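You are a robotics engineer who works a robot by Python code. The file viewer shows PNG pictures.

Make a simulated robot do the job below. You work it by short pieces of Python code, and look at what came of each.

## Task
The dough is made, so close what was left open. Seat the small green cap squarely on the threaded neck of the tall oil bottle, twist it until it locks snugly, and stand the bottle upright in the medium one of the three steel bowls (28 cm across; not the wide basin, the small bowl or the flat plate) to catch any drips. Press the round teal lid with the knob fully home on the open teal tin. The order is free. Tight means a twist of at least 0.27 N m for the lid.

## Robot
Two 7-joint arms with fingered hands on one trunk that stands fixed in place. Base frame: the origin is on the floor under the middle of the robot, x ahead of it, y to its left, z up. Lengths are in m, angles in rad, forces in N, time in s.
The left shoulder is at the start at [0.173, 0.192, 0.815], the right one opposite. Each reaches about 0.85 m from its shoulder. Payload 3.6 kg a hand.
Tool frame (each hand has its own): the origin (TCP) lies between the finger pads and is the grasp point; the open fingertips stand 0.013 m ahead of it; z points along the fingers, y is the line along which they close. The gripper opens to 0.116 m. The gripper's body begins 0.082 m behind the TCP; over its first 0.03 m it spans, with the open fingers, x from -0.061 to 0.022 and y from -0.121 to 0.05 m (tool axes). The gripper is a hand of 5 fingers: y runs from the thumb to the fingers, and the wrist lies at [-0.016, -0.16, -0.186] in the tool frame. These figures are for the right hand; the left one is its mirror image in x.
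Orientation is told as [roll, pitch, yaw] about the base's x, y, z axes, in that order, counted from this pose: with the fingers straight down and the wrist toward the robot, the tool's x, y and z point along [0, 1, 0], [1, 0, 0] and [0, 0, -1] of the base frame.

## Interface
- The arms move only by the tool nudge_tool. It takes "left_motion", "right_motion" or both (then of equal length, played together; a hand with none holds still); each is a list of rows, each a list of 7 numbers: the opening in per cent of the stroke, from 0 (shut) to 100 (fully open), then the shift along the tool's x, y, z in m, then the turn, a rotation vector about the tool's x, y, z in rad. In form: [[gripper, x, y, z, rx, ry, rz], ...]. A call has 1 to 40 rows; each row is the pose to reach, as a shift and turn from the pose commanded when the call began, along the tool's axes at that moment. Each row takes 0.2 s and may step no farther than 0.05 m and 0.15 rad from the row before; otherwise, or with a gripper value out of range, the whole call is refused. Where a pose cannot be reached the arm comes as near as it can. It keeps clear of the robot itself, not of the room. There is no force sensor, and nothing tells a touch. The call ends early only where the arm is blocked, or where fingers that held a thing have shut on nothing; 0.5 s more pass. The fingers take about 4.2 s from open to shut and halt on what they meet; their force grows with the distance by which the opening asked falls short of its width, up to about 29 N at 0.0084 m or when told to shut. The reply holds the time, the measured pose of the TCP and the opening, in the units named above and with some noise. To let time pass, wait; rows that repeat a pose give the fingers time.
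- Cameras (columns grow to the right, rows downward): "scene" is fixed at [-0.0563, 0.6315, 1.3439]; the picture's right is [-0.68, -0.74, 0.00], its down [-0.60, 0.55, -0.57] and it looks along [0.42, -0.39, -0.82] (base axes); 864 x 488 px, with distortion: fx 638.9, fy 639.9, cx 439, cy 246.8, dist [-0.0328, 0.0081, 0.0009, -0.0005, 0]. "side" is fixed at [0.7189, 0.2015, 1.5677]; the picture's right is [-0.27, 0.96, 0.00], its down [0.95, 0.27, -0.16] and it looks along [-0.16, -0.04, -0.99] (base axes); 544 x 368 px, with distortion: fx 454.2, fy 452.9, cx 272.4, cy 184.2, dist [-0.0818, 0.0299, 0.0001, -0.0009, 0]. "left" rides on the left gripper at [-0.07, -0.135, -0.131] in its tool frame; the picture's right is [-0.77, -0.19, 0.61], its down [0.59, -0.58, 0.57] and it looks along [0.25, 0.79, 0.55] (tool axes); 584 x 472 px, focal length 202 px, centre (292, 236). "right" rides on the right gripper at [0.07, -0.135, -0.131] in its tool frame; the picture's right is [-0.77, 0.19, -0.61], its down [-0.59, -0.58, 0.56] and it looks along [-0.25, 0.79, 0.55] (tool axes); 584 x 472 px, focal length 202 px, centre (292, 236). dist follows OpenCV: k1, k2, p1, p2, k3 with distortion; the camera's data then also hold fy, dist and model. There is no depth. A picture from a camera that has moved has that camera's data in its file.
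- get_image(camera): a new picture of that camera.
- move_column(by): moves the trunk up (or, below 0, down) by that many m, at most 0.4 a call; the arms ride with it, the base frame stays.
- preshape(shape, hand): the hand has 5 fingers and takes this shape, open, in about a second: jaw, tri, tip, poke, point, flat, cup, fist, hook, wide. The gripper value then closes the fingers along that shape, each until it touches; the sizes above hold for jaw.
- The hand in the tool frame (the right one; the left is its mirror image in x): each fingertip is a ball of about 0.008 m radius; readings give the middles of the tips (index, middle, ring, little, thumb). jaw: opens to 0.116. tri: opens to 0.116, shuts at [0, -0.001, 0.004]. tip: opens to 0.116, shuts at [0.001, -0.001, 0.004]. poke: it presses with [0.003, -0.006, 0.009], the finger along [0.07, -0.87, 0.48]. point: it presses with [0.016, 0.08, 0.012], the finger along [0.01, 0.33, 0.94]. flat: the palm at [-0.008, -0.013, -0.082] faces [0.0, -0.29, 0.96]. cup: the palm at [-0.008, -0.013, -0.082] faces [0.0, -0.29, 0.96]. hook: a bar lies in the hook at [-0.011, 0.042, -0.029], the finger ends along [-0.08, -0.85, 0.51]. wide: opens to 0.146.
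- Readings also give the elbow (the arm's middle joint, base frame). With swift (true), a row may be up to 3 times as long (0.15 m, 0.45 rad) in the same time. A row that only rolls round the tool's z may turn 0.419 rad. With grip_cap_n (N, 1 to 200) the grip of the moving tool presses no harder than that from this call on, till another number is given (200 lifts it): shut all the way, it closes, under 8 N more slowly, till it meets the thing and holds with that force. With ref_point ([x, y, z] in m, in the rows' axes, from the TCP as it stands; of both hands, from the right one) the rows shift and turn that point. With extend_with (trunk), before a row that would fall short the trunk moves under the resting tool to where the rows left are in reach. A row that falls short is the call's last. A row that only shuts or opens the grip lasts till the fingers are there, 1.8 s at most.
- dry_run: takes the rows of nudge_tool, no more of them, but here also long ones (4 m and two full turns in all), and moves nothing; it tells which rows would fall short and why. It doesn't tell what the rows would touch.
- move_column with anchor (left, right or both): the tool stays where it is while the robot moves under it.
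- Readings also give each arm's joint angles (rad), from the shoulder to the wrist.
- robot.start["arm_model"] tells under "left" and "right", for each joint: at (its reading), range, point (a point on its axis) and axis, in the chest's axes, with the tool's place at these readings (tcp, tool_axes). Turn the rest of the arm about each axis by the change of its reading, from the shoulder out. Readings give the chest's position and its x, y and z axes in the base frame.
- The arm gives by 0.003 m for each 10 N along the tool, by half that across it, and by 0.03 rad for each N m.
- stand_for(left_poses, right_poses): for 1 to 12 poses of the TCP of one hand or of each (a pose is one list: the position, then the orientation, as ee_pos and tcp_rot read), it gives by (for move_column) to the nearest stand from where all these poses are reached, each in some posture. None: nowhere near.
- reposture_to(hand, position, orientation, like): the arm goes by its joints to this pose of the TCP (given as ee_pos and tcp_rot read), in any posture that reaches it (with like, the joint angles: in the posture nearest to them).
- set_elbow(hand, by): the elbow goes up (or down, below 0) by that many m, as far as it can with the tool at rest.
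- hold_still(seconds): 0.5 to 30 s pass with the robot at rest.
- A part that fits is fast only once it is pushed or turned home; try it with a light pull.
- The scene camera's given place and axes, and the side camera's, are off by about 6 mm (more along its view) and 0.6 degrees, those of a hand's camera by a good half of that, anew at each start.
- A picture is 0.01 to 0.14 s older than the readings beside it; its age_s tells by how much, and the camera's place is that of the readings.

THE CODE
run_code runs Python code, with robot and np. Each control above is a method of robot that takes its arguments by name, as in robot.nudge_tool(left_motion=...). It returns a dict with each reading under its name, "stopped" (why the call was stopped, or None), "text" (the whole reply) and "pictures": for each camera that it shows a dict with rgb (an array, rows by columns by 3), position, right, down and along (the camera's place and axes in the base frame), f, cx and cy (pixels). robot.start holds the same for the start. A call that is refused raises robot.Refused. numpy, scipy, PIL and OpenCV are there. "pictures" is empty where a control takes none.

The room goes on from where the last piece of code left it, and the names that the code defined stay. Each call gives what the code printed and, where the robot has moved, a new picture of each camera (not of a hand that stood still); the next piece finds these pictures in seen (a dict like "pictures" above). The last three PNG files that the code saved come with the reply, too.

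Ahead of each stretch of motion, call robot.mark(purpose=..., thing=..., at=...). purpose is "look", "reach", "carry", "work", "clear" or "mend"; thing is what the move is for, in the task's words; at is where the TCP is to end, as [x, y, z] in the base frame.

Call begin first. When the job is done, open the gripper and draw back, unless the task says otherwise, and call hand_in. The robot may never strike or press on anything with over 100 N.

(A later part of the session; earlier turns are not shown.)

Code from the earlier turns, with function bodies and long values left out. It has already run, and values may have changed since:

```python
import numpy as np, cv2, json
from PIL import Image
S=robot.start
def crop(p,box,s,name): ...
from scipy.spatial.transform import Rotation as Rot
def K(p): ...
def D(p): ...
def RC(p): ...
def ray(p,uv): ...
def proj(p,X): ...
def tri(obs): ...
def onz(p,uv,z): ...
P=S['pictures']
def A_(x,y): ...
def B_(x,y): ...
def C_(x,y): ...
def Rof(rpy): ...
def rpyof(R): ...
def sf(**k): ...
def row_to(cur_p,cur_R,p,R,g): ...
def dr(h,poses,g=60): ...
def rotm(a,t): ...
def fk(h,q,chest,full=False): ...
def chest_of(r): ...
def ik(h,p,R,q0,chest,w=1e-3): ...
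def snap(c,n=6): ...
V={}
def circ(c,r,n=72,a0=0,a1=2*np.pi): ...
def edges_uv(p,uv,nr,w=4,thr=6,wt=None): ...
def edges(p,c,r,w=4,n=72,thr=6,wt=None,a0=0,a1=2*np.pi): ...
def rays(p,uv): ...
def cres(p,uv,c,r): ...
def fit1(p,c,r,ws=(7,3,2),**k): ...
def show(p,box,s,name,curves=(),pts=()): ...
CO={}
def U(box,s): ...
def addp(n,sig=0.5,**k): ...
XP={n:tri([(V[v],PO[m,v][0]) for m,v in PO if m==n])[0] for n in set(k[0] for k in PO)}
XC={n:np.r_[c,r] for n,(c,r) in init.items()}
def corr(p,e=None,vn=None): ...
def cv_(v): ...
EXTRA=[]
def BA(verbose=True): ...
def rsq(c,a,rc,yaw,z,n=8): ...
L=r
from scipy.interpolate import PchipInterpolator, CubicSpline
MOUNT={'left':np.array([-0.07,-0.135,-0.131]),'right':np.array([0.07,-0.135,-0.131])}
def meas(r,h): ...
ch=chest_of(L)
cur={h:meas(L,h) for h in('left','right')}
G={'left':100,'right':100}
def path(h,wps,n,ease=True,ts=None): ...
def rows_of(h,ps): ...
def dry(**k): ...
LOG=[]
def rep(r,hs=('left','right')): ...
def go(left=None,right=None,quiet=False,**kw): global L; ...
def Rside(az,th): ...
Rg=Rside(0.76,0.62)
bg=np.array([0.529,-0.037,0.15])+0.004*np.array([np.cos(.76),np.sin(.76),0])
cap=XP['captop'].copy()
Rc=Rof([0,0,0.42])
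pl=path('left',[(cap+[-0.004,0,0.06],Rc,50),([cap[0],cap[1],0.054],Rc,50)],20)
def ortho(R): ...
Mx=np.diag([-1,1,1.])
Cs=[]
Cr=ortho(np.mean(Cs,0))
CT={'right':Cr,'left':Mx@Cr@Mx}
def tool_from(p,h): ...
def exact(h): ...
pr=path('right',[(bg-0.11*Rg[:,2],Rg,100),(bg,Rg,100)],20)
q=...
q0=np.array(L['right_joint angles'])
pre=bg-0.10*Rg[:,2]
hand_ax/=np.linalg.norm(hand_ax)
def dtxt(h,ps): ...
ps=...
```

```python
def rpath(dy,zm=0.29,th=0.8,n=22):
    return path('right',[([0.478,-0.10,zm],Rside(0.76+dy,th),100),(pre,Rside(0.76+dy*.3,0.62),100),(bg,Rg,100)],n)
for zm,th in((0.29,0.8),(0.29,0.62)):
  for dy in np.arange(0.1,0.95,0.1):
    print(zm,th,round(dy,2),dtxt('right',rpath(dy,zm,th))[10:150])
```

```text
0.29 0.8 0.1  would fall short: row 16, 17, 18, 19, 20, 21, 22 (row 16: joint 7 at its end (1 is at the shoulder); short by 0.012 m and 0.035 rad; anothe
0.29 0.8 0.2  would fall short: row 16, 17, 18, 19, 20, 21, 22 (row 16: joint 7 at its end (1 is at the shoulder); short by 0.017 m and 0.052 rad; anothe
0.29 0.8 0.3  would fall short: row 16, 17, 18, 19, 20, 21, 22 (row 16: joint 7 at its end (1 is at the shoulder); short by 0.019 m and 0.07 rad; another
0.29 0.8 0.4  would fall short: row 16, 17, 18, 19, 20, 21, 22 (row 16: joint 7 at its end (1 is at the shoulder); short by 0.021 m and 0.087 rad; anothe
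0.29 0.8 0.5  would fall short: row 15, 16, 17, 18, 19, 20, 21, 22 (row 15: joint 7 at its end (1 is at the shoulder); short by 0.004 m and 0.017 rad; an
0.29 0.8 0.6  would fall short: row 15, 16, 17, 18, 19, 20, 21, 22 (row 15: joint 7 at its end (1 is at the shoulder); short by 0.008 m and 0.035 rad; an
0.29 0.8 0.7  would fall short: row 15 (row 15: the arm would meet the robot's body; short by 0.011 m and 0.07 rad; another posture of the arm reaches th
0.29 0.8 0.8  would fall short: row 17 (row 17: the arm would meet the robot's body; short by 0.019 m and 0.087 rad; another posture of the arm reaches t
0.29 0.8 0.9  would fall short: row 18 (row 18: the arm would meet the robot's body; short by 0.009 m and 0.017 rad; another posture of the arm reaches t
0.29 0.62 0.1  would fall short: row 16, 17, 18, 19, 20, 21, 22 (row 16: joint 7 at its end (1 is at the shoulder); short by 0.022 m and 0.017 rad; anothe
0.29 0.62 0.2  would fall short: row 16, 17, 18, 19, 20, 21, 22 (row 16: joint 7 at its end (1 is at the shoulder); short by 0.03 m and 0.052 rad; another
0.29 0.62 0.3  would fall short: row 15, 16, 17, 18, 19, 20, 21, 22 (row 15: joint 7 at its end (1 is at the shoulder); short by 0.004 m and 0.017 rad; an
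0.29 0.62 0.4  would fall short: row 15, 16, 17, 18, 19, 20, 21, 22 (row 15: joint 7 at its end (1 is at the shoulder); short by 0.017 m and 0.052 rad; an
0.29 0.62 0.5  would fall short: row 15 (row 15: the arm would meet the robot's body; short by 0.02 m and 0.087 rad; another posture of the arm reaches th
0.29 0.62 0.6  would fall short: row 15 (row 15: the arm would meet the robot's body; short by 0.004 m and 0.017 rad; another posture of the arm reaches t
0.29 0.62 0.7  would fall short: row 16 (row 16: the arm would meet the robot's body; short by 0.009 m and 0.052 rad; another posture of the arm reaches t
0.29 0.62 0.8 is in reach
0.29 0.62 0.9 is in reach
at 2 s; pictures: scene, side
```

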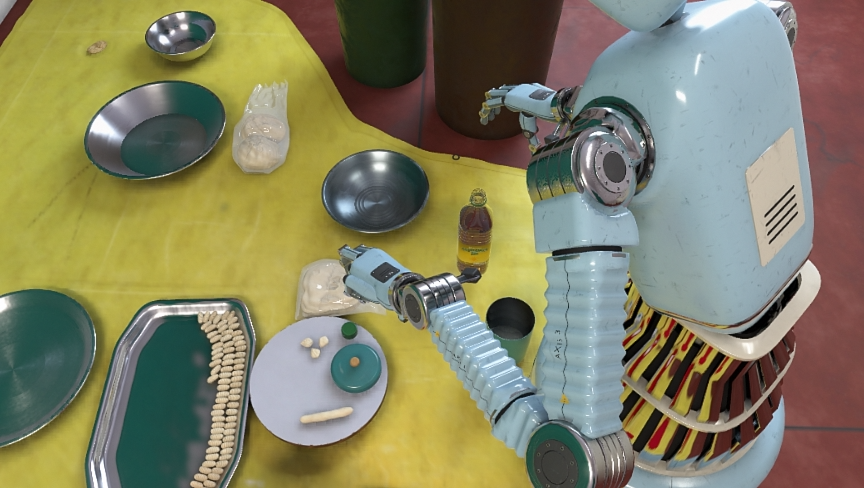

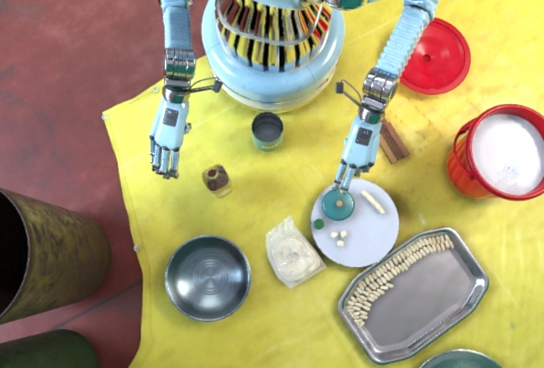

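```python
import time
t0=time.time()
def code(t):
    return 'OK ' if 'every row' in t else 'j7 ' if 'joint 7' in t else 'j5 ' if 'joint 5' in t else 'bod' if 'body' in t else t[30:90]
def rpath(dy,pm,th,n=22,k=.6):
    R1=Rside(0.76+dy*k,0.62)
    return path('right',[(pm,Rside(0.76+dy,th),100),(bg-0.085*R1[:,2],R1,100),(bg,Rg,100)],n)
for pm in([0.50,-0.13,0.27],[0.50,-0.10,0.32],[0.48,-0.07,0.35]):
  for th in(0.45,0.62,0.8):
    print(pm,th,[code(dtxt('right',rpath(dy,pm,th))) for dy in(0.4,0.55,0.7,0.85,1.0)])
print(time.time()-t0)
```

```text
[0.5, -0.13, 0.27] 0.45 ['bod', 'bod', 'OK ', 'OK ', 'OK ']
[0.5, -0.13, 0.27] 0.62 ['bod', 'bod', 'OK ', 'OK ', 'OK ']
[0.5, -0.13, 0.27] 0.8 ['j7 ', 'bod', 'bod', 'OK ', 'OK ']
[0.5, -0.1, 0.32] 0.45 ['bod', 'bod', 'OK ', 'OK ', 'OK ']
[0.5, -0.1, 0.32] 0.62 ['j7 ', 'bod', 'bod', 'OK ', 'OK ']
[0.5, -0.1, 0.32] 0.8 ['j7 ', 'bod', 'bod', 'OK ', 'OK ']
[0.48, -0.07, 0.35] 0.45 ['j7 ', 'bod', 'bod', 'OK ', 'OK ']
[0.48, -0.07, 0.35] 0.62 ['j7 ', 'bod', 'bod', 'OK ', 'OK ']
[0.48, -0.07, 0.35] 0.8 ['j7 ', 'bod', 'bod', 'bod', 'OK ']
19.050692319869995
at 2 s; pictures: scene, side
```

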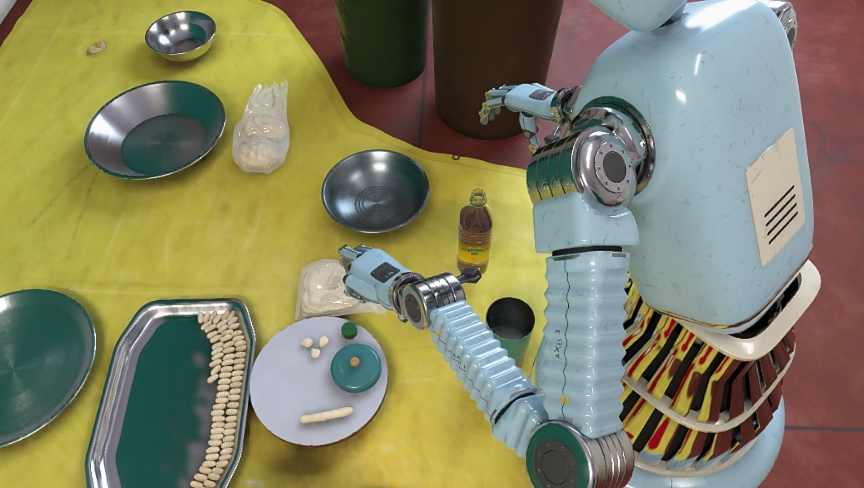

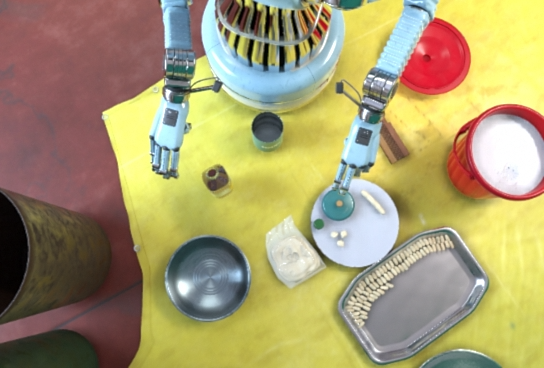

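```python
BOT=np.array([0.529,-0.037])
def bclear(X,c=None,yaw=0.76):
    c=BOT if c is None else c
    v=X[:2]-c;a=np.arctan2(v[1],v[0])-yaw;rr=0.0385/(abs(np.cos(a))**4+abs(np.sin(a))**4)**.25
    z=X[2];rz=np.interp(z,[0,.19,.22,.25,.275],[rr,rr,.8*rr,.02,.017])
    return np.hypot(max(np.linalg.norm(v)-rz,0),max(z-.275,0))
R1=Rside(0.76+0.5,0.62);pre=bg-0.085*R1[:,2]
pr=path('right',[([0.50,-0.13,0.27],Rside(0.76+0.85,0.55),100),(pre,R1,100)],21)
sv=cur['right'];cur['right']=(pre,R1);pr2=path('right',[(bg,Rg,100)],7);cur['right']=sv
tips=np.array(L['right_fingertips'])
print([round(min(bclear(p+R@t) for t in tips)-.008,3) for p,R,g in pr+pr2])
print([np.round(p+R@np.array([-.016,-.16,-.186]),2).tolist() for p,R,g in (pr+pr2)[::3]])
pl=path('left',[([0.548,0.3185,0.19],Rof([0,0,0.36]),60),([cap[0],cap[1],0.10],Rc,52)],21)
t=dtxt('right',pr+pr2);print(t);t2=dtxt('left',pl);print(t2)
if 'every row' in t and 'every row' in t2:
    robot.mark(purpose='reach',thing='small green cap (left hand) and tall oil bottle (right hand)',at=[float(cap[0]),float(cap[1]),0.054])
    go(left=pl,right=pr)
    for h in cur: e=exact(h);print(h,(e[0]-cur[h][0])*1e3,Rot.from_matrix(e[1]@cur[h][1].T).as_rotvec()*1e3)
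```

```text
[np.float64(0.144), np.float64(0.142), np.float64(0.138), np.float64(0.133), np.float64(0.126), np.float64(0.118), np.float64(0.109), np.float64(0.101), np.float64(0.092), np.float64(0.084), np.float64(0.077), np.float64(0.071), np.float64(0.067), np.float64(0.065), np.float64(0.066), np.float64(0.064), np.float64(0.057), np.float64(0.051), np.float64(0.048), np.float64(0.045), np.float64(0.044), np.float64(0.039), np.float64(0.025), np.float64(0.013), np.float64(0.01), np.float64(0.014), np.float64(0.019), np.float64(0.019)]
[[0.35, -0.13, 0.6], [0.35, -0.16, 0.59], [0.35, -0.21, 0.54], [0.34, -0.26, 0.47], [0.35, -0.29, 0.39], [0.33, -0.27, 0.33], [0.31, -0.22, 0.3], [0.31, -0.2, 0.29], [0.3, -0.1, 0.27], [0.31, -0.03, 0.25]]
every row is in reach
every row is in reach
["left joints allow a turn about the tool's z of: [0.873, 0.0]", "right joints allow a turn about the tool's z of: [0.175, -0.524]"]
t 7.6 stopped None
  left [0.5651 0.3185 0.0985] [0.002, -0.002, 0.417] err mm [-0.8  0.  -1.5] mrad [ 2.6 -1.  -3. ] gap 0.0613
    tips [[-0.0091, 0.0379, 0.0053], [0.0085, 0.0384, 0.0052], [0.0247, -0.0263, -0.0513], [0.0368, -0.0289, -0.0599], [-0.0007, -0.039, 0.0049]]
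    q [0.586, 0.035, 0.506, 0.951, -0.625, -0.103, 0.67] elbow [0.2154, 0.1952, 0.4815]
  right [ 0.5104 -0.1004  0.1987] [0.951, -0.003, -0.309] err mm [-0.3 -0.3 -0.7] mrad [-0.7 -2.9  1.8] gap 0.1159
    tips [[0.0095, 0.0662, 0.0046], [-0.0108, 0.0657, 0.0056], [-0.0279, 0.0656, -0.0002], [-0.0434, 0.0662, -0.0197], [0.0008, -0.067, 0.0038]]
    q [0.361, 0.504, -0.658, 1.278, 1.075, 0.466, 0.476] elbow [0.1553, -0.3189, 0.5089]
left [ 0.0025 -0.2739 -2.1154] [0.7402 2.1547 1.7023]
right [-1.0546 -0.1213 -1.0442] [ 1.1383 -0.712   4.8207]
at 8 s; pictures: scene, right, left, side
```

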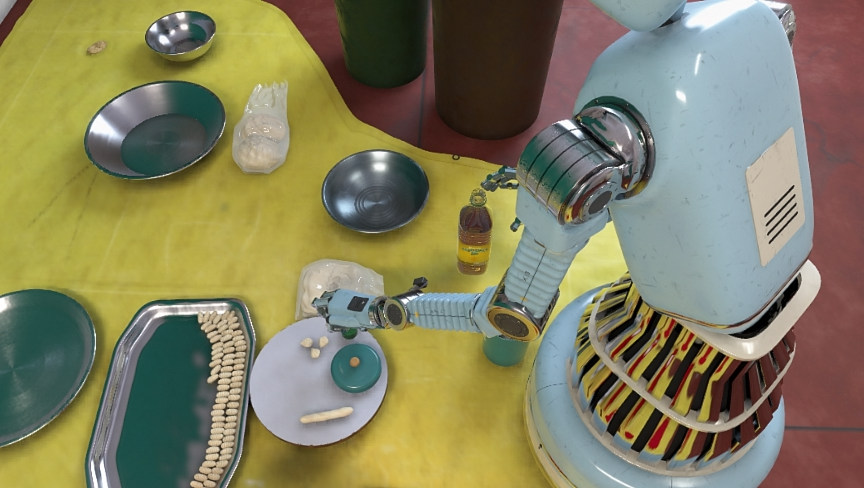

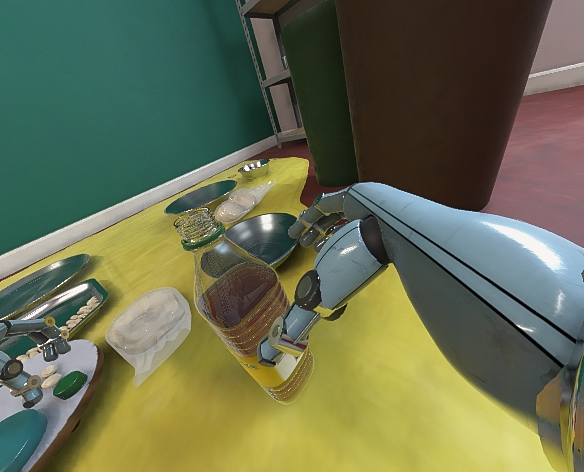

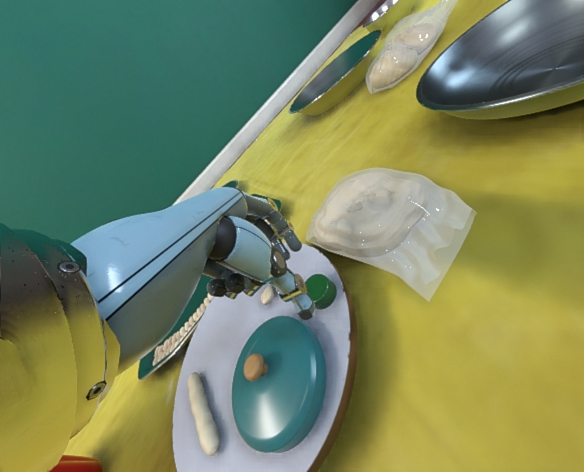

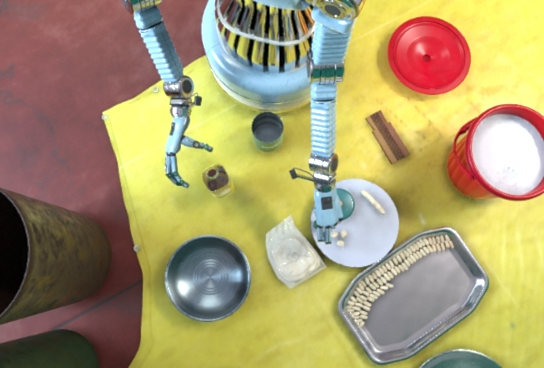

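```python
for c in('scene','side','left','right'): V[c+'1']=snap(c)
ct=XP['captop'];kb=XP['knob'];bd=XC['board']
cs=[circ(ct,.0165),circ([ct[0],ct[1],bd[2]],.0165),circ(kb,.010),circ([kb[0],kb[1],bd[2]],.055),circ(bd[:3],bd[3],200)]
show(cv_('left1'),(220,255,370,465),5,'a.png',cs)
show(cv_('right1'),(0,310,110,472),6,'b.png',cs[:2])
b=XP['ring']
show(cv_('right1'),(165,195,325,415),5,'c.png',[rsq(b,.038,.02,.76,z) for z in(0.005,0.1,0.185)]+[circ(b,.019),circ(b+[0,0,.02],.0155)])
```

```text
at 8 s; pictures: a.png, b.png, c.png
```

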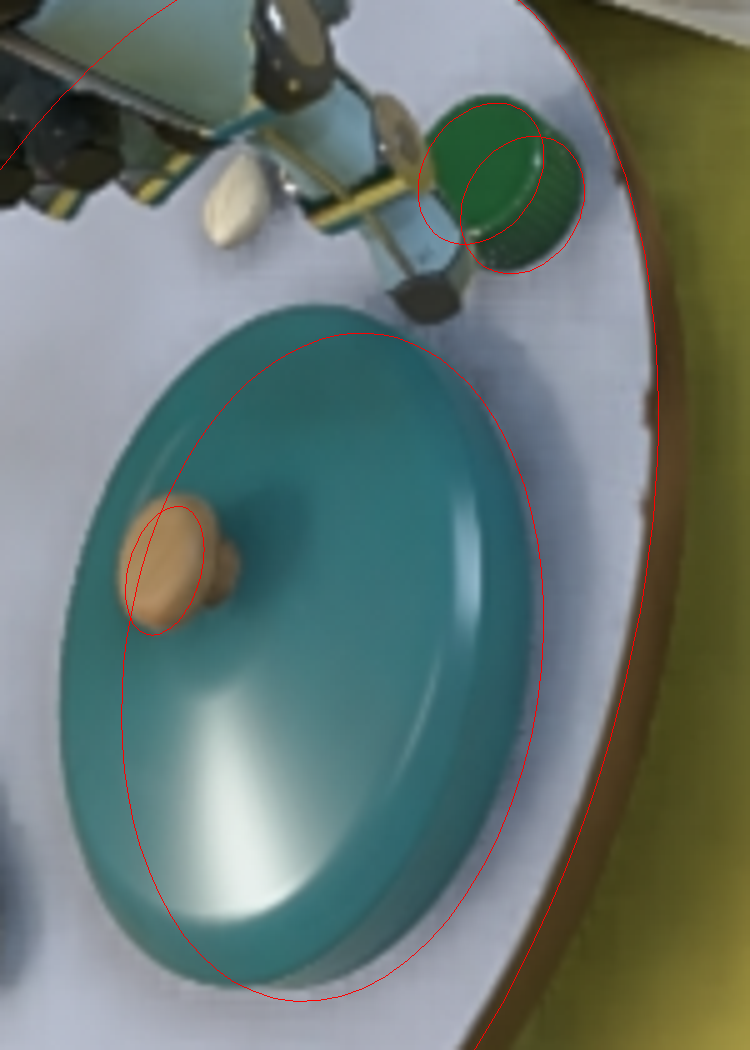

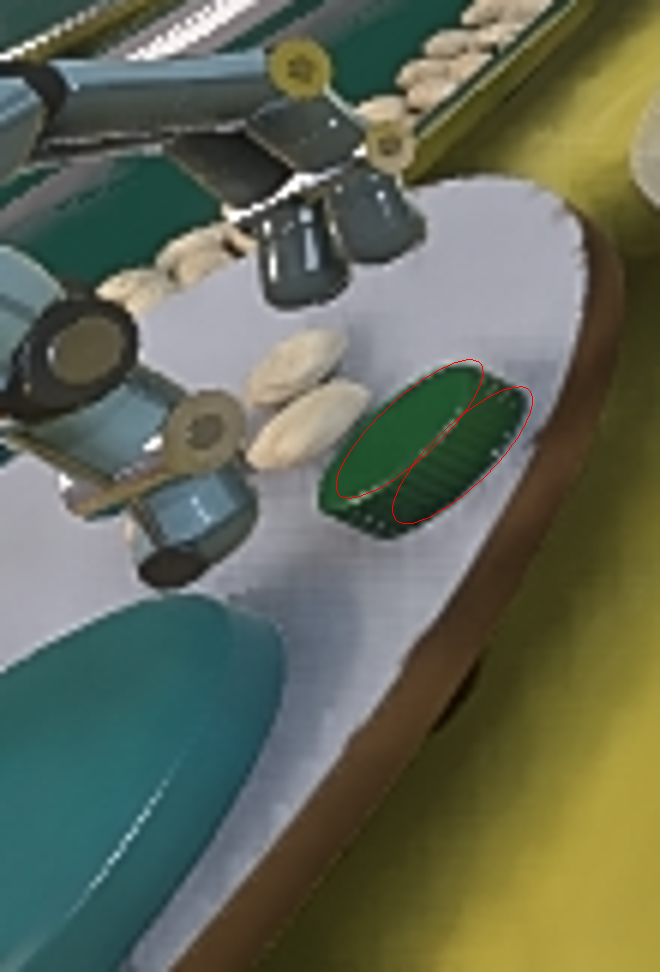

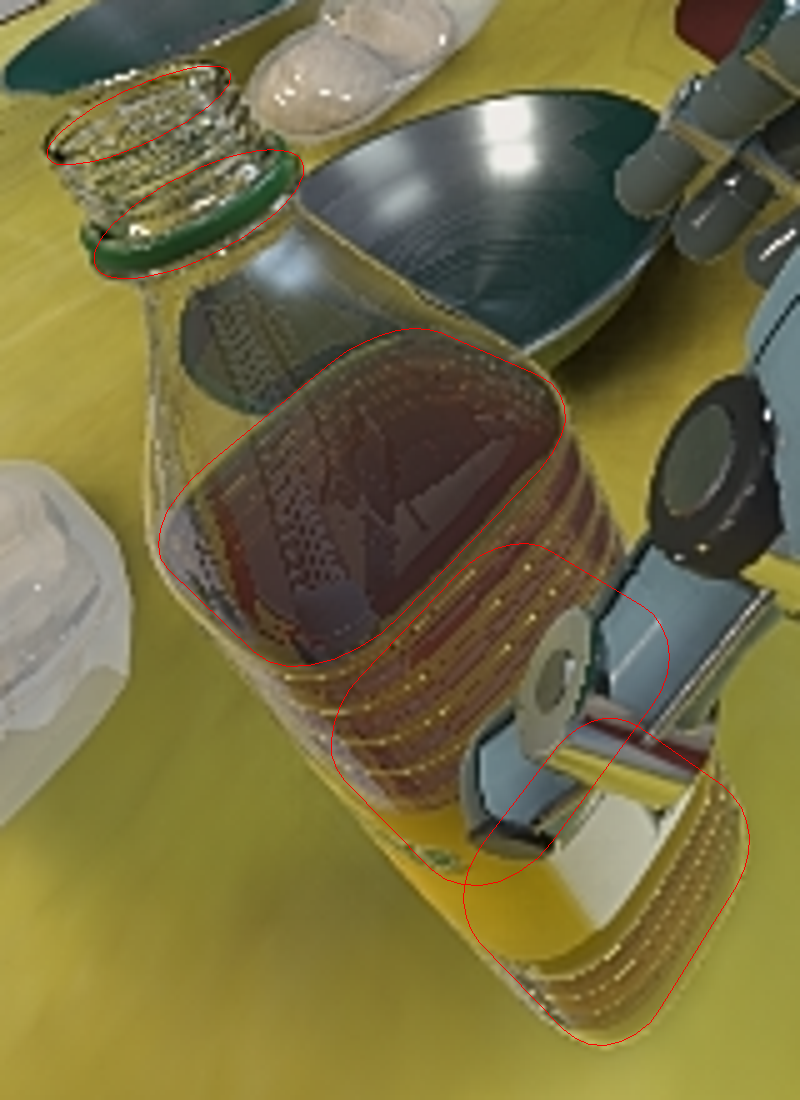

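```python
l5=U((220,255),5);r6=U((0,310),6);r5=U((165,195),5)
for v in('left1','right1'):
    c,r,e=fit1(cv_(v),XC['board'][:3],XC['board'][3],ws=(4,2.5,1.5),n=120,wt=[0,0,-1],thr=15);CO['board',v]=e;print(v,c,r,len(e))
c,r,e=fit1(cv_('scene1'),XC['board'][:3],XC['board'][3],ws=(2,),n=120,wt=[0,0,-1],thr=15);print(c,r)
addp('captop',0.6,left1=l5(483,165),right1=r6(399,434))
addp('knob',0.7,left1=l5(161,562))
addp('ring',0.9,right1=r5(189,205))
addp('bagc',1.0,left1=(428.5,300.5),right1=(137,386))
addp('d2',1.0,right1=r6(308,424));addp('d1',1.0,right1=r6(297,367))
# the two hands are mirror images: compare their own-hand views
show(V['left0'],(200,175,340,365),5,'a.png');
pm_=dict(V['right0']);pm_['rgb']=np.ascontiguousarray(pm_['rgb'][:,::-1]);show(pm_,(200,175,340,365),5,'b.png')
BA()
ct=XP['captop'];kb=XP['knob'];bd=XC['board']
cs=[circ(ct,.017),circ([ct[0],ct[1],bd[2]],.017),circ(kb,.010),circ([kb[0],kb[1],bd[2]],.054),circ(bd[:3],bd[3],200)]
e=exact('left');tp=[e[0]+e[1]@np.array(t) for t in L['left_fingertips']]
show(cv_('left1'),(220,195,370,465),4,'c.png',cs,np.vstack([CO['board','left1'],proj(cv_('left1'),tp)]))
```

```text
left1 [0.528  0.4378 0.0404] 0.1503997803705239 57
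right1 [0.5232 0.4397 0.0404] 0.15170164010485232 38
[0.5264 0.436  0.0404] 0.14955962628142536
  pt bowlc scene0 [1.3954 0.2555]
  pt captop left1 [-1.0633  0.0324]
cost 38.45553487189464
scene [ 0.0004  0.0007 -0.002  -0.0022  0.0094  0.0031] +- [0.0032 0.0029 0.0033 0.0019 0.0022 0.0026]
side [-0.0003 -0.0002 -0.0025 -0.0007  0.0005 -0.0029] +- [0.0035 0.0036 0.0035 0.0026 0.0024 0.0025]
left [-0.0003  0.0016 -0.005  -0.0026 -0.0027 -0.0023] +- [0.0014 0.0014 0.0018 0.002  0.0019 0.002 ]
right [-0.0011 -0.0007  0.0104 -0.0061  0.0008 -0.0017] +- [0.0016 0.0014 0.0023 0.0023 0.0024 0.0027]
ring [ 0.5277 -0.0373  0.2552] +- [0.002  0.0014 0.0015]
d1 [0.6086 0.4066 0.0464] +- [0.0021 0.0017 0.0022]
knob [0.4844 0.3648 0.083 ] +- [0.0019 0.0013 0.0016]
bowlc [0.8386 0.0158 0.0041] +- [0.0026 0.0017 0.0022]
bagc [0.5572 0.2209 0.0118] +- [0.0021 0.0014 0.0024]
captop [0.5662 0.3187 0.0583] +- [0.0019 0.0013 0.0017]
d3 [0.5756 0.4087 0.0463] +- [0.0025 0.0016 0.0037]
eyelet [ 0.8157 -0.2566  0.0033] +- [0.0029 0.0024 0.002 ]
d2 [0.5857 0.3782 0.0477] +- [0.0021 0.0016 0.0022]
board [0.5264 0.4365 0.0415 0.1497] +- [0.0019 0.0013 0.0015 0.0004]
bowl [0.8379 0.0159 0.0621 0.1409] +- [0.0023 0.0014 0.0018 0.0004]
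tin [0.314  0.068  0.1357 0.0516] +- [0.0019 0.0015 0.0021 0.0002]
at 8 s; pictures: a.png, b.png, c.png
```

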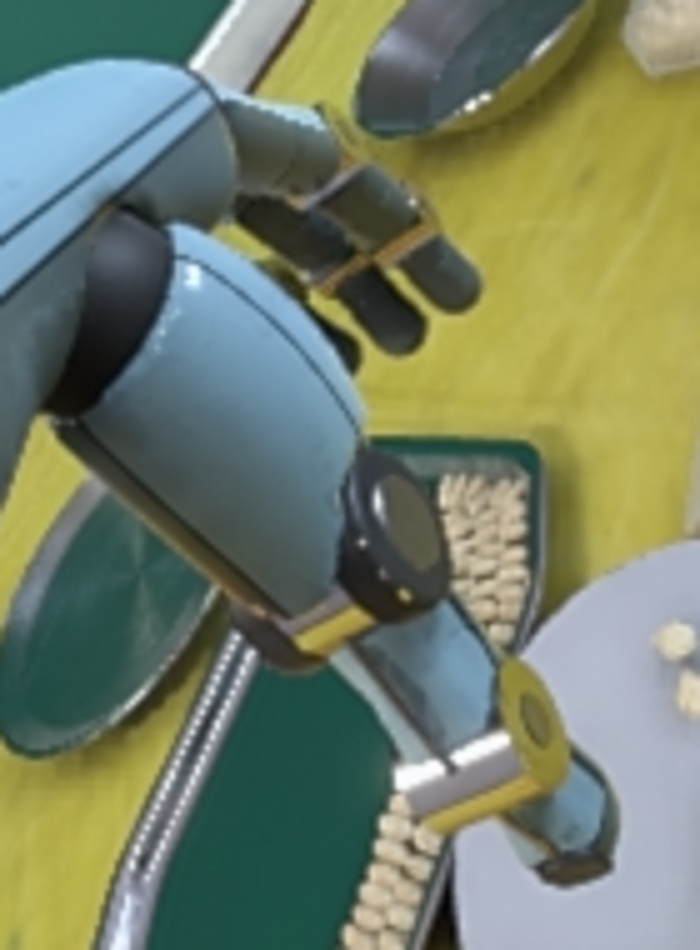

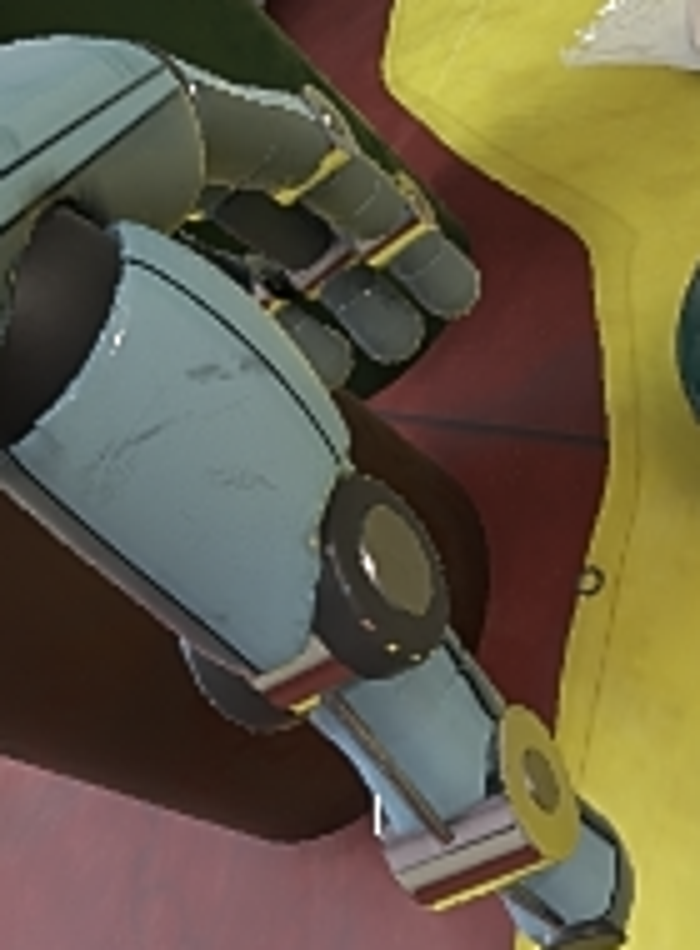

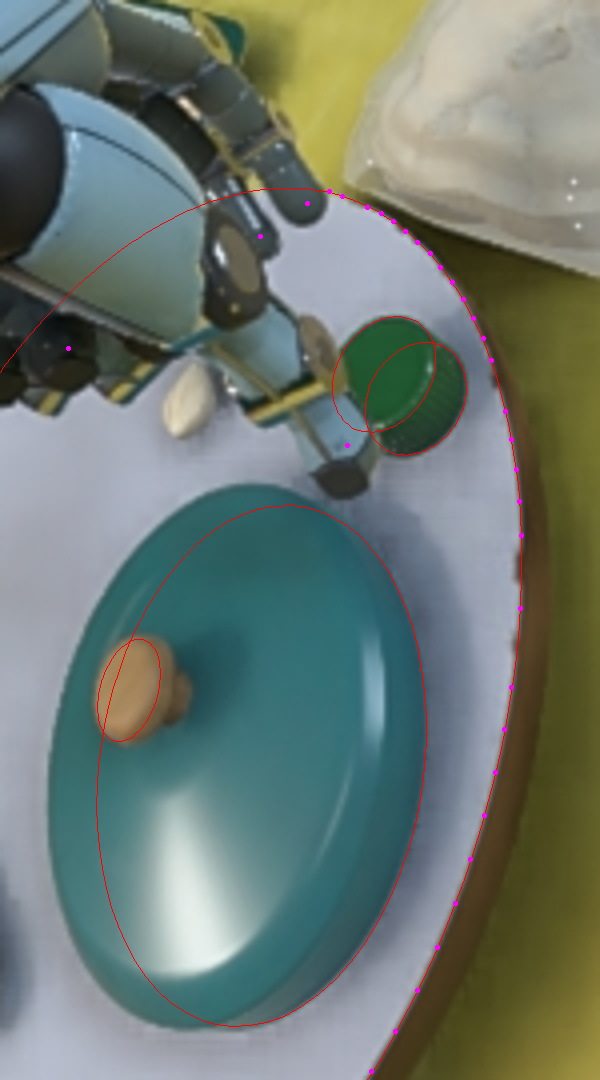

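```python
h5=U((200,175),5);mir=lambda u:(583-u[0],u[1])
def known(n,X,sg=0.0006):
    XP[n]=np.array(X,float);EXTRA.append(lambda Xp,Xc,n=n,X=np.array(X,float):(Xp[n]-X)/sg)
TL0=tool_from(V['left0'],'left');TR0=tool_from(V['right0'],'right');TL1=tool_from(V['left1'],'left')
known('li0',TL0[0]+TL0[1]@[-.009,.066,.005]);addp('li0',.6,left0=h5(451,283))
known('lm0',TL0[0]+TL0[1]@[.0103,.066,.005]);addp('lm0',.6,left0=h5(396,325))
known('ri0',TR0[0]+TR0[1]@[.009,.066,.005]);addp('ri0',.6,right0=mir(h5(447,286)))
known('rm0',TR0[0]+TR0[1]@[-.0103,.066,.005]);addp('rm0',.6,right0=mir(h5(391,333)))
known('li1',TL1[0]+TL1[1]@[-.009,.038,.005]);addp('li1',1.0,right1=r6(384,228),left1=U((220,195),4)(302,200))
# mirrored hand features: same point in both tool frames
for n,a,b_ in(('f1',(536,720),(539,778)),('f2',(407,523),(399,558)),('f3',(451,768),(447,838)),('f4',(173,256),(123,259))):
    oL,dL=ray(cv_('left0'),h5(*a));oR,dR=ray(cv_('right0'),mir(h5(*b_)))
    dd={'f1':.135,'f2':.115,'f3':.13,'f4':.10}[n]
    XP[n+'l']=oL+dL*(dd+.005);XP[n+'r']=oR+dR*(dd-.01)
    addp(n+'l',.5,left0=h5(*a));addp(n+'r',.5,right0=mir(h5(*b_)))
    EXTRA.append(lambda Xp,Xc,n=n,dd=dd,oL=oL:np.r_[(TL0[1].T@(Xp[n+'l']-TL0[0])-Mx@TR0[1].T@(Xp[n+'r']-TR0[0]))/.0003,(np.linalg.norm(Xp[n+'l']-oL)-dd)/.02])
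BA()
```

```text
pt bowlc scene0 [1.4021 0.2222]
  pt captop left1 [-1.0803  0.0787]
cost 43.70282224002143
scene [ 0.0007  0.0015 -0.0007 -0.0021  0.0101  0.0027] +- [0.0032 0.0028 0.0026 0.0018 0.0021 0.0022]
side [-0.0001 -0.0003 -0.0006 -0.     -0.     -0.0027] +- [0.0035 0.0036 0.0029 0.0025 0.0023 0.0022]
left [ 0.0013  0.0026 -0.0053 -0.0024 -0.0028 -0.0025] +- [0.0006 0.0007 0.0013 0.0018 0.0016 0.0017]
right [-0.0007  0.0009  0.0097 -0.0056  0.0014 -0.0023] +- [0.0007 0.0007 0.0015 0.0021 0.0021 0.0021]
ring [ 0.5264 -0.0379  0.2542] +- [0.0013 0.0007 0.0012]
d1 [0.6076 0.4054 0.0451] +- [0.0014 0.0013 0.0019]
knob [0.4835 0.3636 0.0817] +- [0.0011 0.0009 0.0013]
bowlc [0.8372 0.0149 0.0036] +- [0.002  0.0013 0.0021]
bagc [0.5561 0.2198 0.0108] +- [0.0014 0.001  0.0022]
captop [0.5652 0.3176 0.0572] +- [0.0011 0.0009 0.0013]
d3 [0.5746 0.4076 0.0451] +- [0.002  0.0013 0.0035]
eyelet [ 0.8141 -0.2572  0.003 ] +- [0.0023 0.0021 0.0019]
d2 [0.5846 0.377  0.0464] +- [0.0014 0.0013 0.0019]
li0 [0.4951 0.3086 0.3991] +- [0.0006 0.0005 0.0006]
lm0 [0.4952 0.3276 0.3991] +- [0.0006 0.0005 0.0006]
ri0 [ 0.5813 -0.0986  0.4273] +- [0.0006 0.0005 0.0005]
rm0 [ 0.5813 -0.1175  0.427 ] +- [0.0006 0.0005 0.0005]
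li1 [0.6043 0.3256 0.0929] +- [0.0006 0.0006 0.0006]
f1l [0.3594 0.3032 0.4275] +- [0.0057 0.0047 0.0089]
f1r [ 0.4459 -0.0933  0.4563] +- [0.0056 0.0048 0.0089]
f2l [0.3732 0.2984 0.4558] +- [0.0089 0.0057 0.0085]
f2r [ 0.4597 -0.0883  0.4844] +- [0.0088 0.0057 0.0086]
f3l [0.353  0.3104 0.4379] +- [0.005  0.0052 0.0078]
f3r [ 0.4395 -0.1005  0.4666] +- [0.0049 0.0052 0.0078]
f4l [0.3805 0.2928 0.4989] +- [0.0105 0.0054 0.0041]
f4r [ 0.4671 -0.0828  0.5275] +- [0.0104 0.0055 0.004 ]
board [0.5254 0.4353 0.0403 0.1496] +- [0.0011 0.0008 0.001  0.0003]
bowl [0.8366 0.0149 0.0612 0.1408] +- [0.0016 0.0009 0.0015 0.0004]
tin [0.3131 0.0671 0.1349 0.0515] +- [0.0012 0.001  0.0019 0.0002]
at 8 s; pictures: none, as the robot has not moved
```

```python
BOT=np.array([0.5268,-0.0378]);cap=XP['captop'].copy()
bg=np.r_[BOT,0.151]+0.005*np.array([np.cos(.76),np.sin(.76),0])+[0.0007,0,0]
cg=np.array([cap[0],cap[1]+0.0003,0.0572])-0.0009*Rc[:,1]
pl=path('left',[(cg,Rc,42)],9)
mid=(pre+bg)/2;Rm=Rside(0.76+0.2,0.62);mid=bg-0.042*Rm[:,2]
pr=path('right',[(mid,Rm,100),(bg,Rg,90)],9)
print([round(float(min(bclear(p+R@(t*[1,(g*.58+8)/66,1])) for t in tips))-.008,3) for p,R,g in pr])
t=dtxt('right',pr);t2=dtxt('left',pl);print(t,t2)
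if 'every row' in t and 'every row' in t2:
    go(left=pl,right=pr)
    def ex(hs=('left','right')):
        for h in hs: e=exact(h);print(' exact',h,e[0],'err mm',np.round((e[0]-cur[h][0])*1e3,2),'mrad',np.round(Rot.from_matrix(e[1]@cur[h][1].T).as_rotvec()*1e3,1))
    ex()
    for c in('left','right'): V[c+'2']=snap(c)
    show(cv_('left2'),(240,200,370,350),6,'a.png',[circ(cap,.017),circ([cap[0],cap[1],.0403],.017)])
```

```text
[0.039, 0.033, 0.024, 0.018, 0.018, 0.018, 0.016, 0.015, 0.014]
every row is in reach every row is in reach
["left joints allow a turn about the tool's z of: [0.349, -0.349]", "right joints allow a turn about the tool's z of: [0.0, -0.175]"]
t 9.9 stopped None
  left [0.564  0.3179 0.0577] [0.002, -0.003, 0.417] err mm [-0.4  0.4  0.5] mrad [ 3.  -1.9 -3. ] gap 0.0497
    tips [[-0.0085, 0.0321, 0.0055], [0.0098, 0.032, 0.0054], [0.0259, -0.0271, -0.0508], [0.0368, -0.0289, -0.0599], [-0.0003, -0.0326, 0.0054]]
    q [0.826, 0.044, 1.035, 0.506, -0.757, 0.229, 0.353] elbow [0.2811, 0.1966, 0.4936]
  right [ 0.5307 -0.0349  0.15  ] [0.95, -0.004, -0.814] err mm [-0.4 -0.5 -1. ] mrad [-3.5 -2.2 -3.2] gap 0.1038
    tips [[0.0084, 0.0598, 0.0044], [-0.0104, 0.0597, 0.0048], [-0.0276, 0.0614, -0.0006], [-0.0428, 0.0617, -0.0164], [0.0002, -0.0598, 0.0035]]
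    q [0.553, -0.033, -0.534, 0.696, 1.232, 0.902, 0.326] elbow [0.1956, -0.1509, 0.4802]
 exact left [0.5642 0.3169 0.0562] err mm [-0.17 -0.62 -1.04] mrad [ 2.4 -3.  -0.6]
 exact right [ 0.5304 -0.0347  0.1493] err mm [-0.71 -0.35 -1.69] mrad [-0.8 -0.4 -2.7]
at 10 s; pictures: scene, right, left, side, a.png
```

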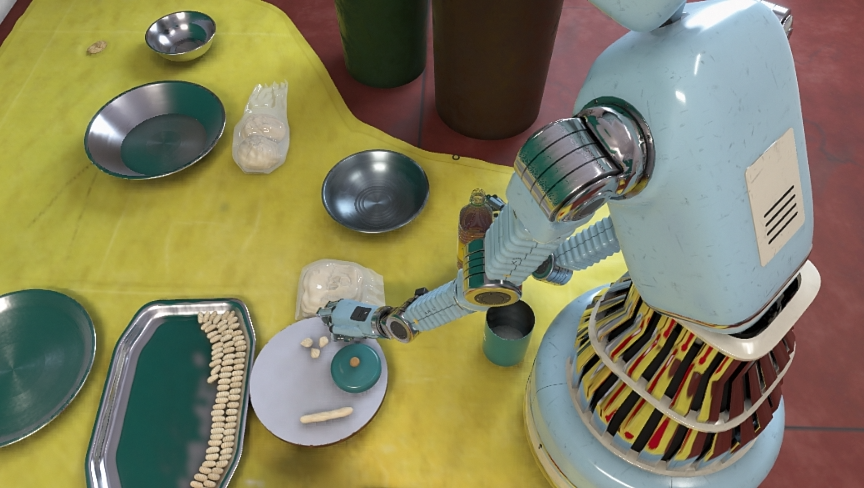

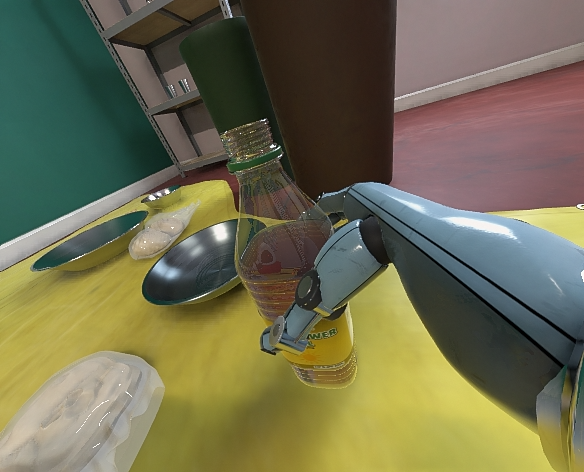

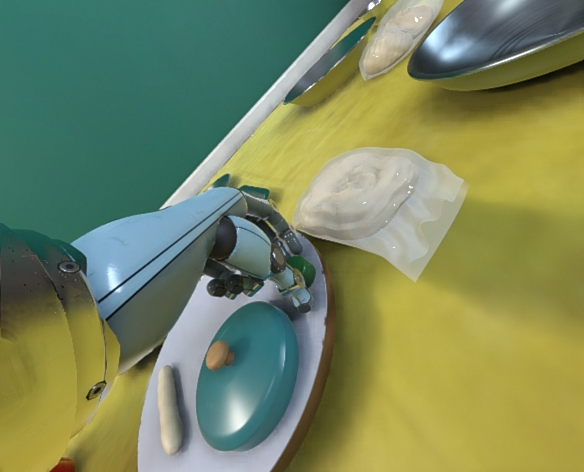

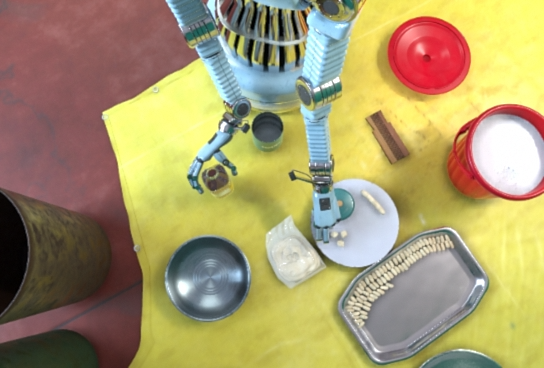

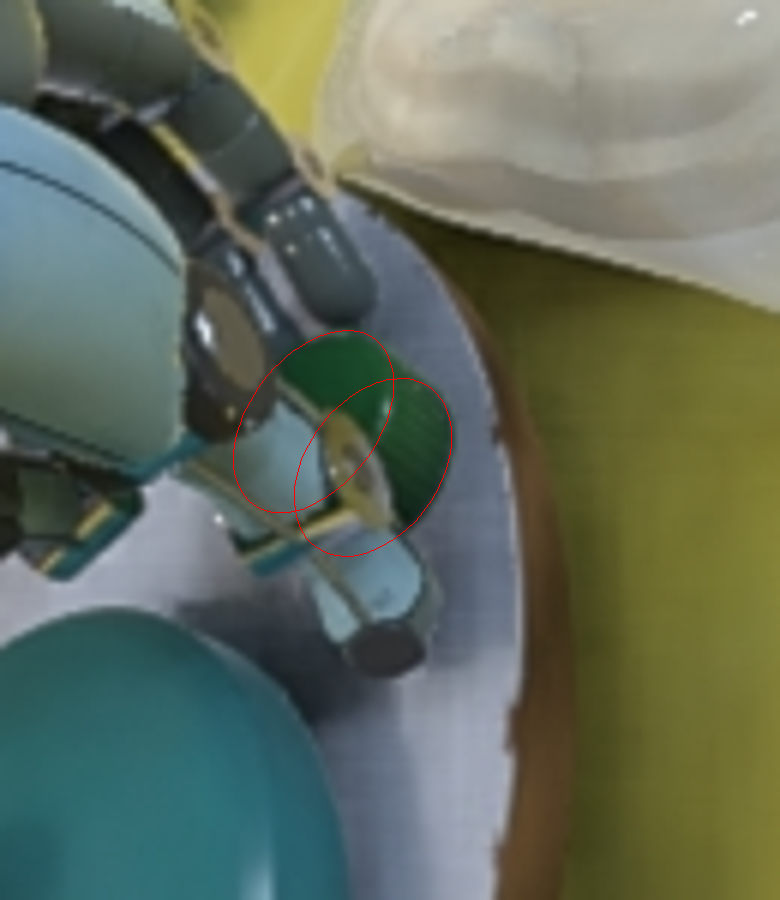

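```python
cg2=cur['left'][0]+[0,0.0003,-0.001]
go(left=[(cg2,Rc,38),(cg2,Rc,0),(cg2,Rc,0)],right=[(bg,Rg,85),(bg,Rg,0),(bg,Rg,0)],grip_cap_n=20)
ex()
for c in('left','right'): V[c+'3']=snap(c)
show(cv_('left3'),(240,200,370,350),6,'a.png',[circ(cap,.017),circ([cap[0],cap[1],.0403],.017)])
b=np.r_[BOT,0.2545]
for v,n in(('right2','b.png'),('right3','c.png')):
    show(cv_(v),(205,105,375,400),3.5,n,[rsq(b,.038,.02,.76,z) for z in(0.005,0.185)]+[circ(b,.019),circ(b+[0,0,.019],.0155)])
```

```text
["left joints allow a turn about the tool's z of: [0.349, -0.349]", "right joints allow a turn about the tool's z of: [0.0, -0.175]"]
t 12.5 stopped None
  left [0.5647 0.3184 0.0566] [0.002, -0.003, 0.417] err mm [0.3 0.6 0.4] mrad [ 3.  -1.9 -3. ] gap 0.0291
    tips [[-0.0088, 0.0237, 0.0057], [0.0101, 0.0235, 0.0051], [0.0259, -0.0257, -0.0639], [0.0383, -0.0271, -0.0713], [-0.0001, -0.0214, 0.004]]
    q [0.834, 0.052, 1.054, 0.48, -0.754, 0.243, 0.333] elbow [0.2853, 0.2002, 0.4921]
  right [ 0.5312 -0.0345  0.1502] [0.951, -0.008, -0.813] err mm [ 0.1 -0.1 -0.8] mrad [-5.7 -5.7 -2.2] gap 0.0893
    tips [[0.0076, 0.0487, 0.0055], [-0.0107, 0.0492, 0.0048], [-0.028, 0.0477, -0.0006], [-0.0439, 0.0468, -0.0161], [-0.0004, -0.0494, 0.0054]]
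    q [0.559, -0.035, -0.534, 0.686, 1.23, 0.909, 0.33] elbow [0.1963, -0.1502, 0.4825]
 exact left [0.5649 0.3167 0.0556] err mm [ 0.53 -1.1  -0.6 ] mrad [ 1.6 -2.3 -1.4]
 exact right [ 0.5299 -0.0352  0.15  ] err mm [-1.24 -0.83 -0.99] mrad [-4.6 -4.6 -2.4]
at 13 s; pictures: scene, right, left, side, a.png, b.png, c.png
```

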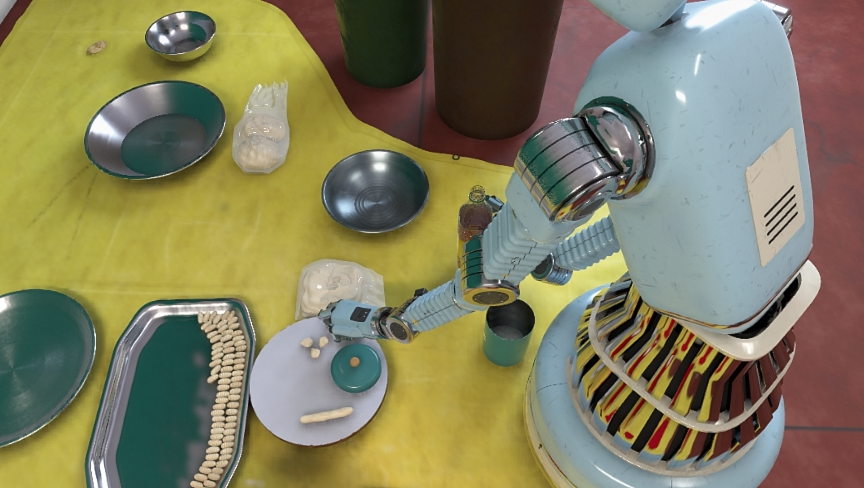

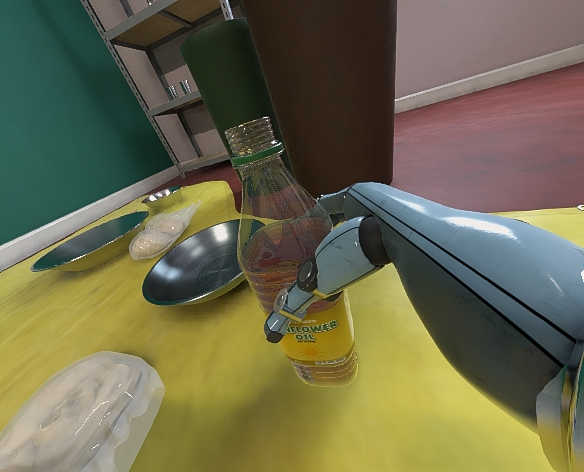

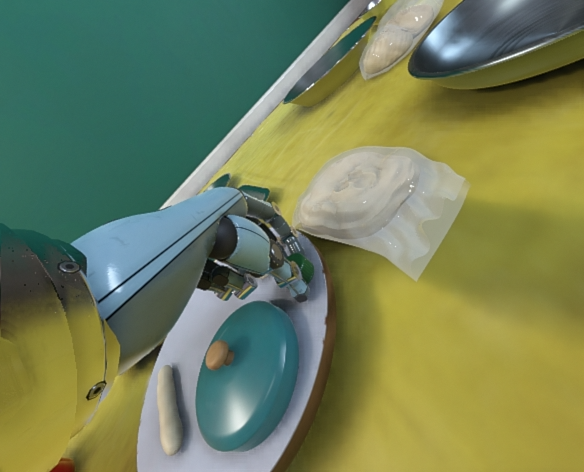

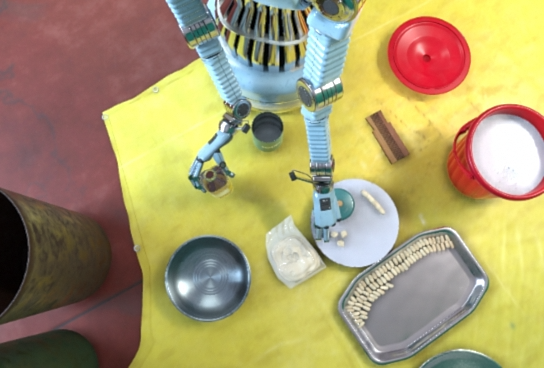

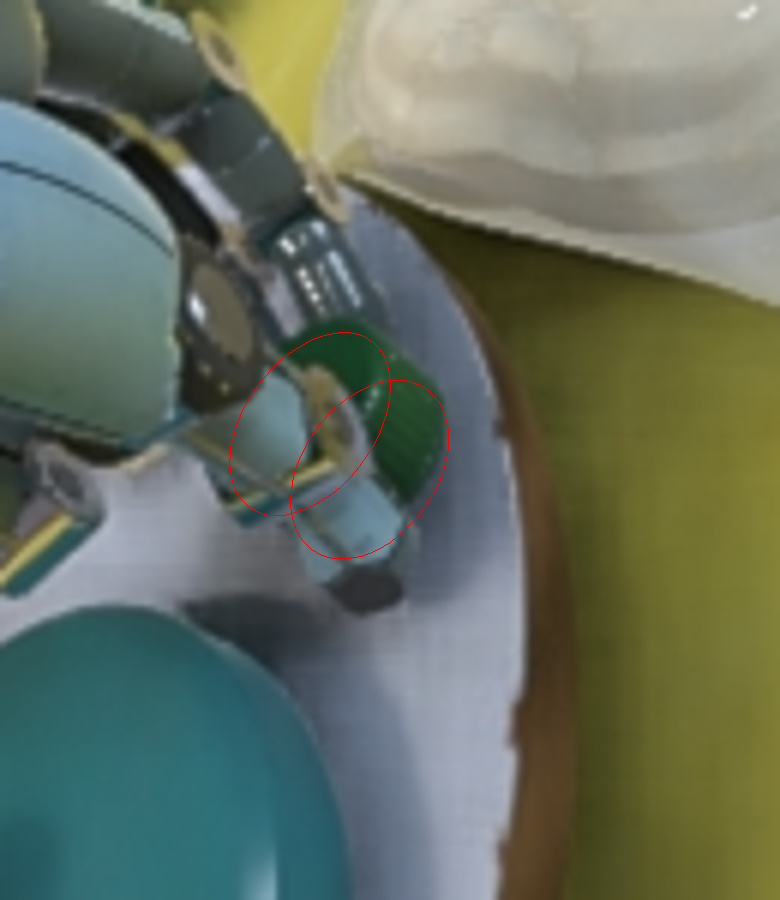

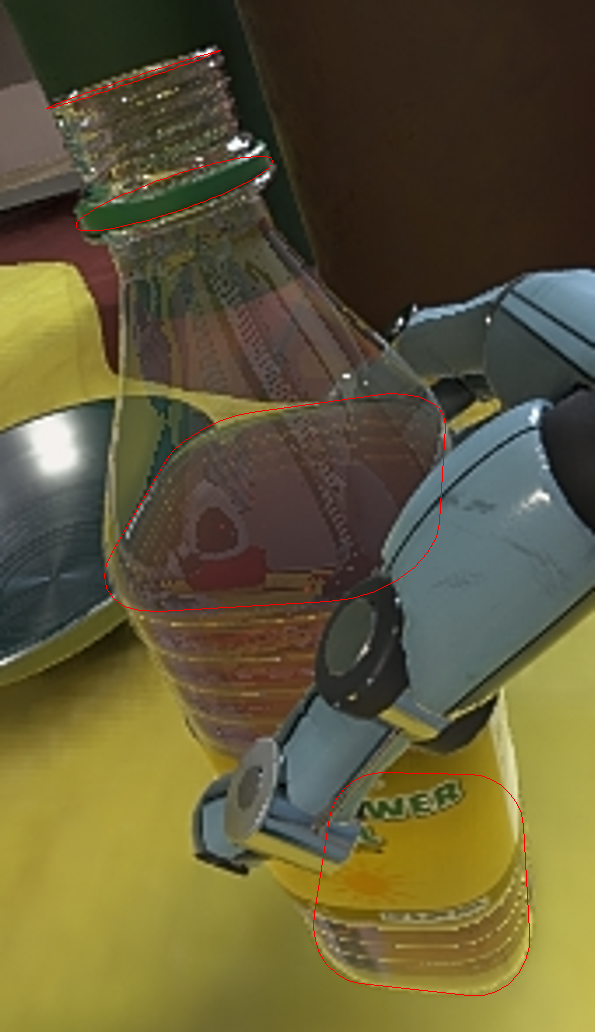

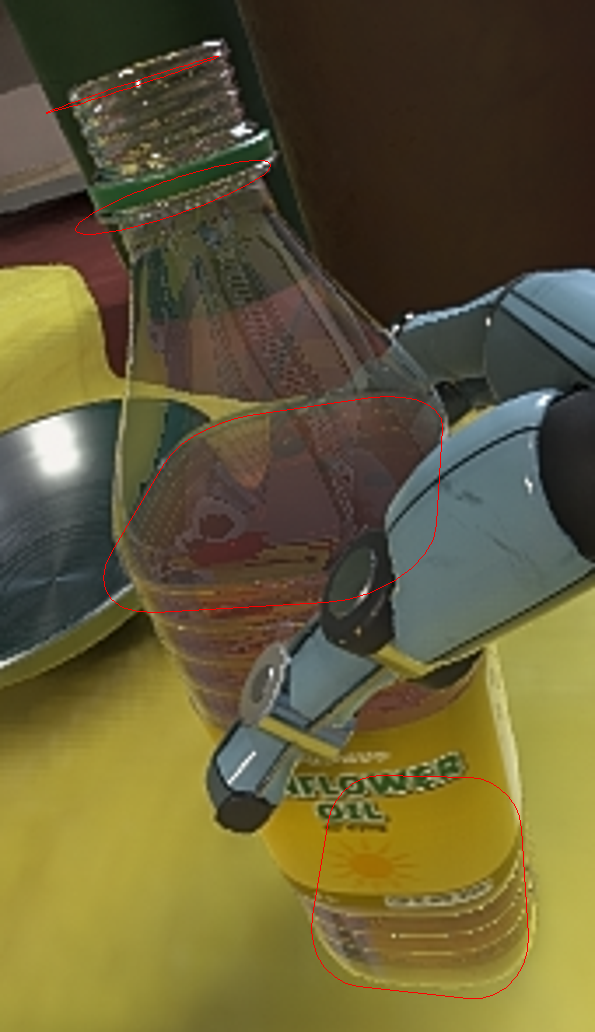

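```python
for c in('scene','side'): V[c+'3']=snap(c)
def pair(vs,box,s,name,curves=()):
    ims=[]
    for v in vs: show(cv_(v),box,s,'/tmp/t.jpg',curves);ims.append(np.array(Image.open('/tmp/t.jpg')))
    Image.fromarray(np.hstack(ims)).save(name)
cs=[circ(b,.018),circ(b+[0,0,.019],.0145),rsq(b,.038,.02,.76,0.005)]
pair(['scene1','scene3'],(450,178,505,280),9,'a.png',cs)
pair(['side1','side3'],(190,155,240,205),12,'b.png',cs)
pair(['right2','right3'],(275,305,370,395),7,'c.png',cs)
```

```text
at 13 s; pictures: a.png, b.png, c.png
```

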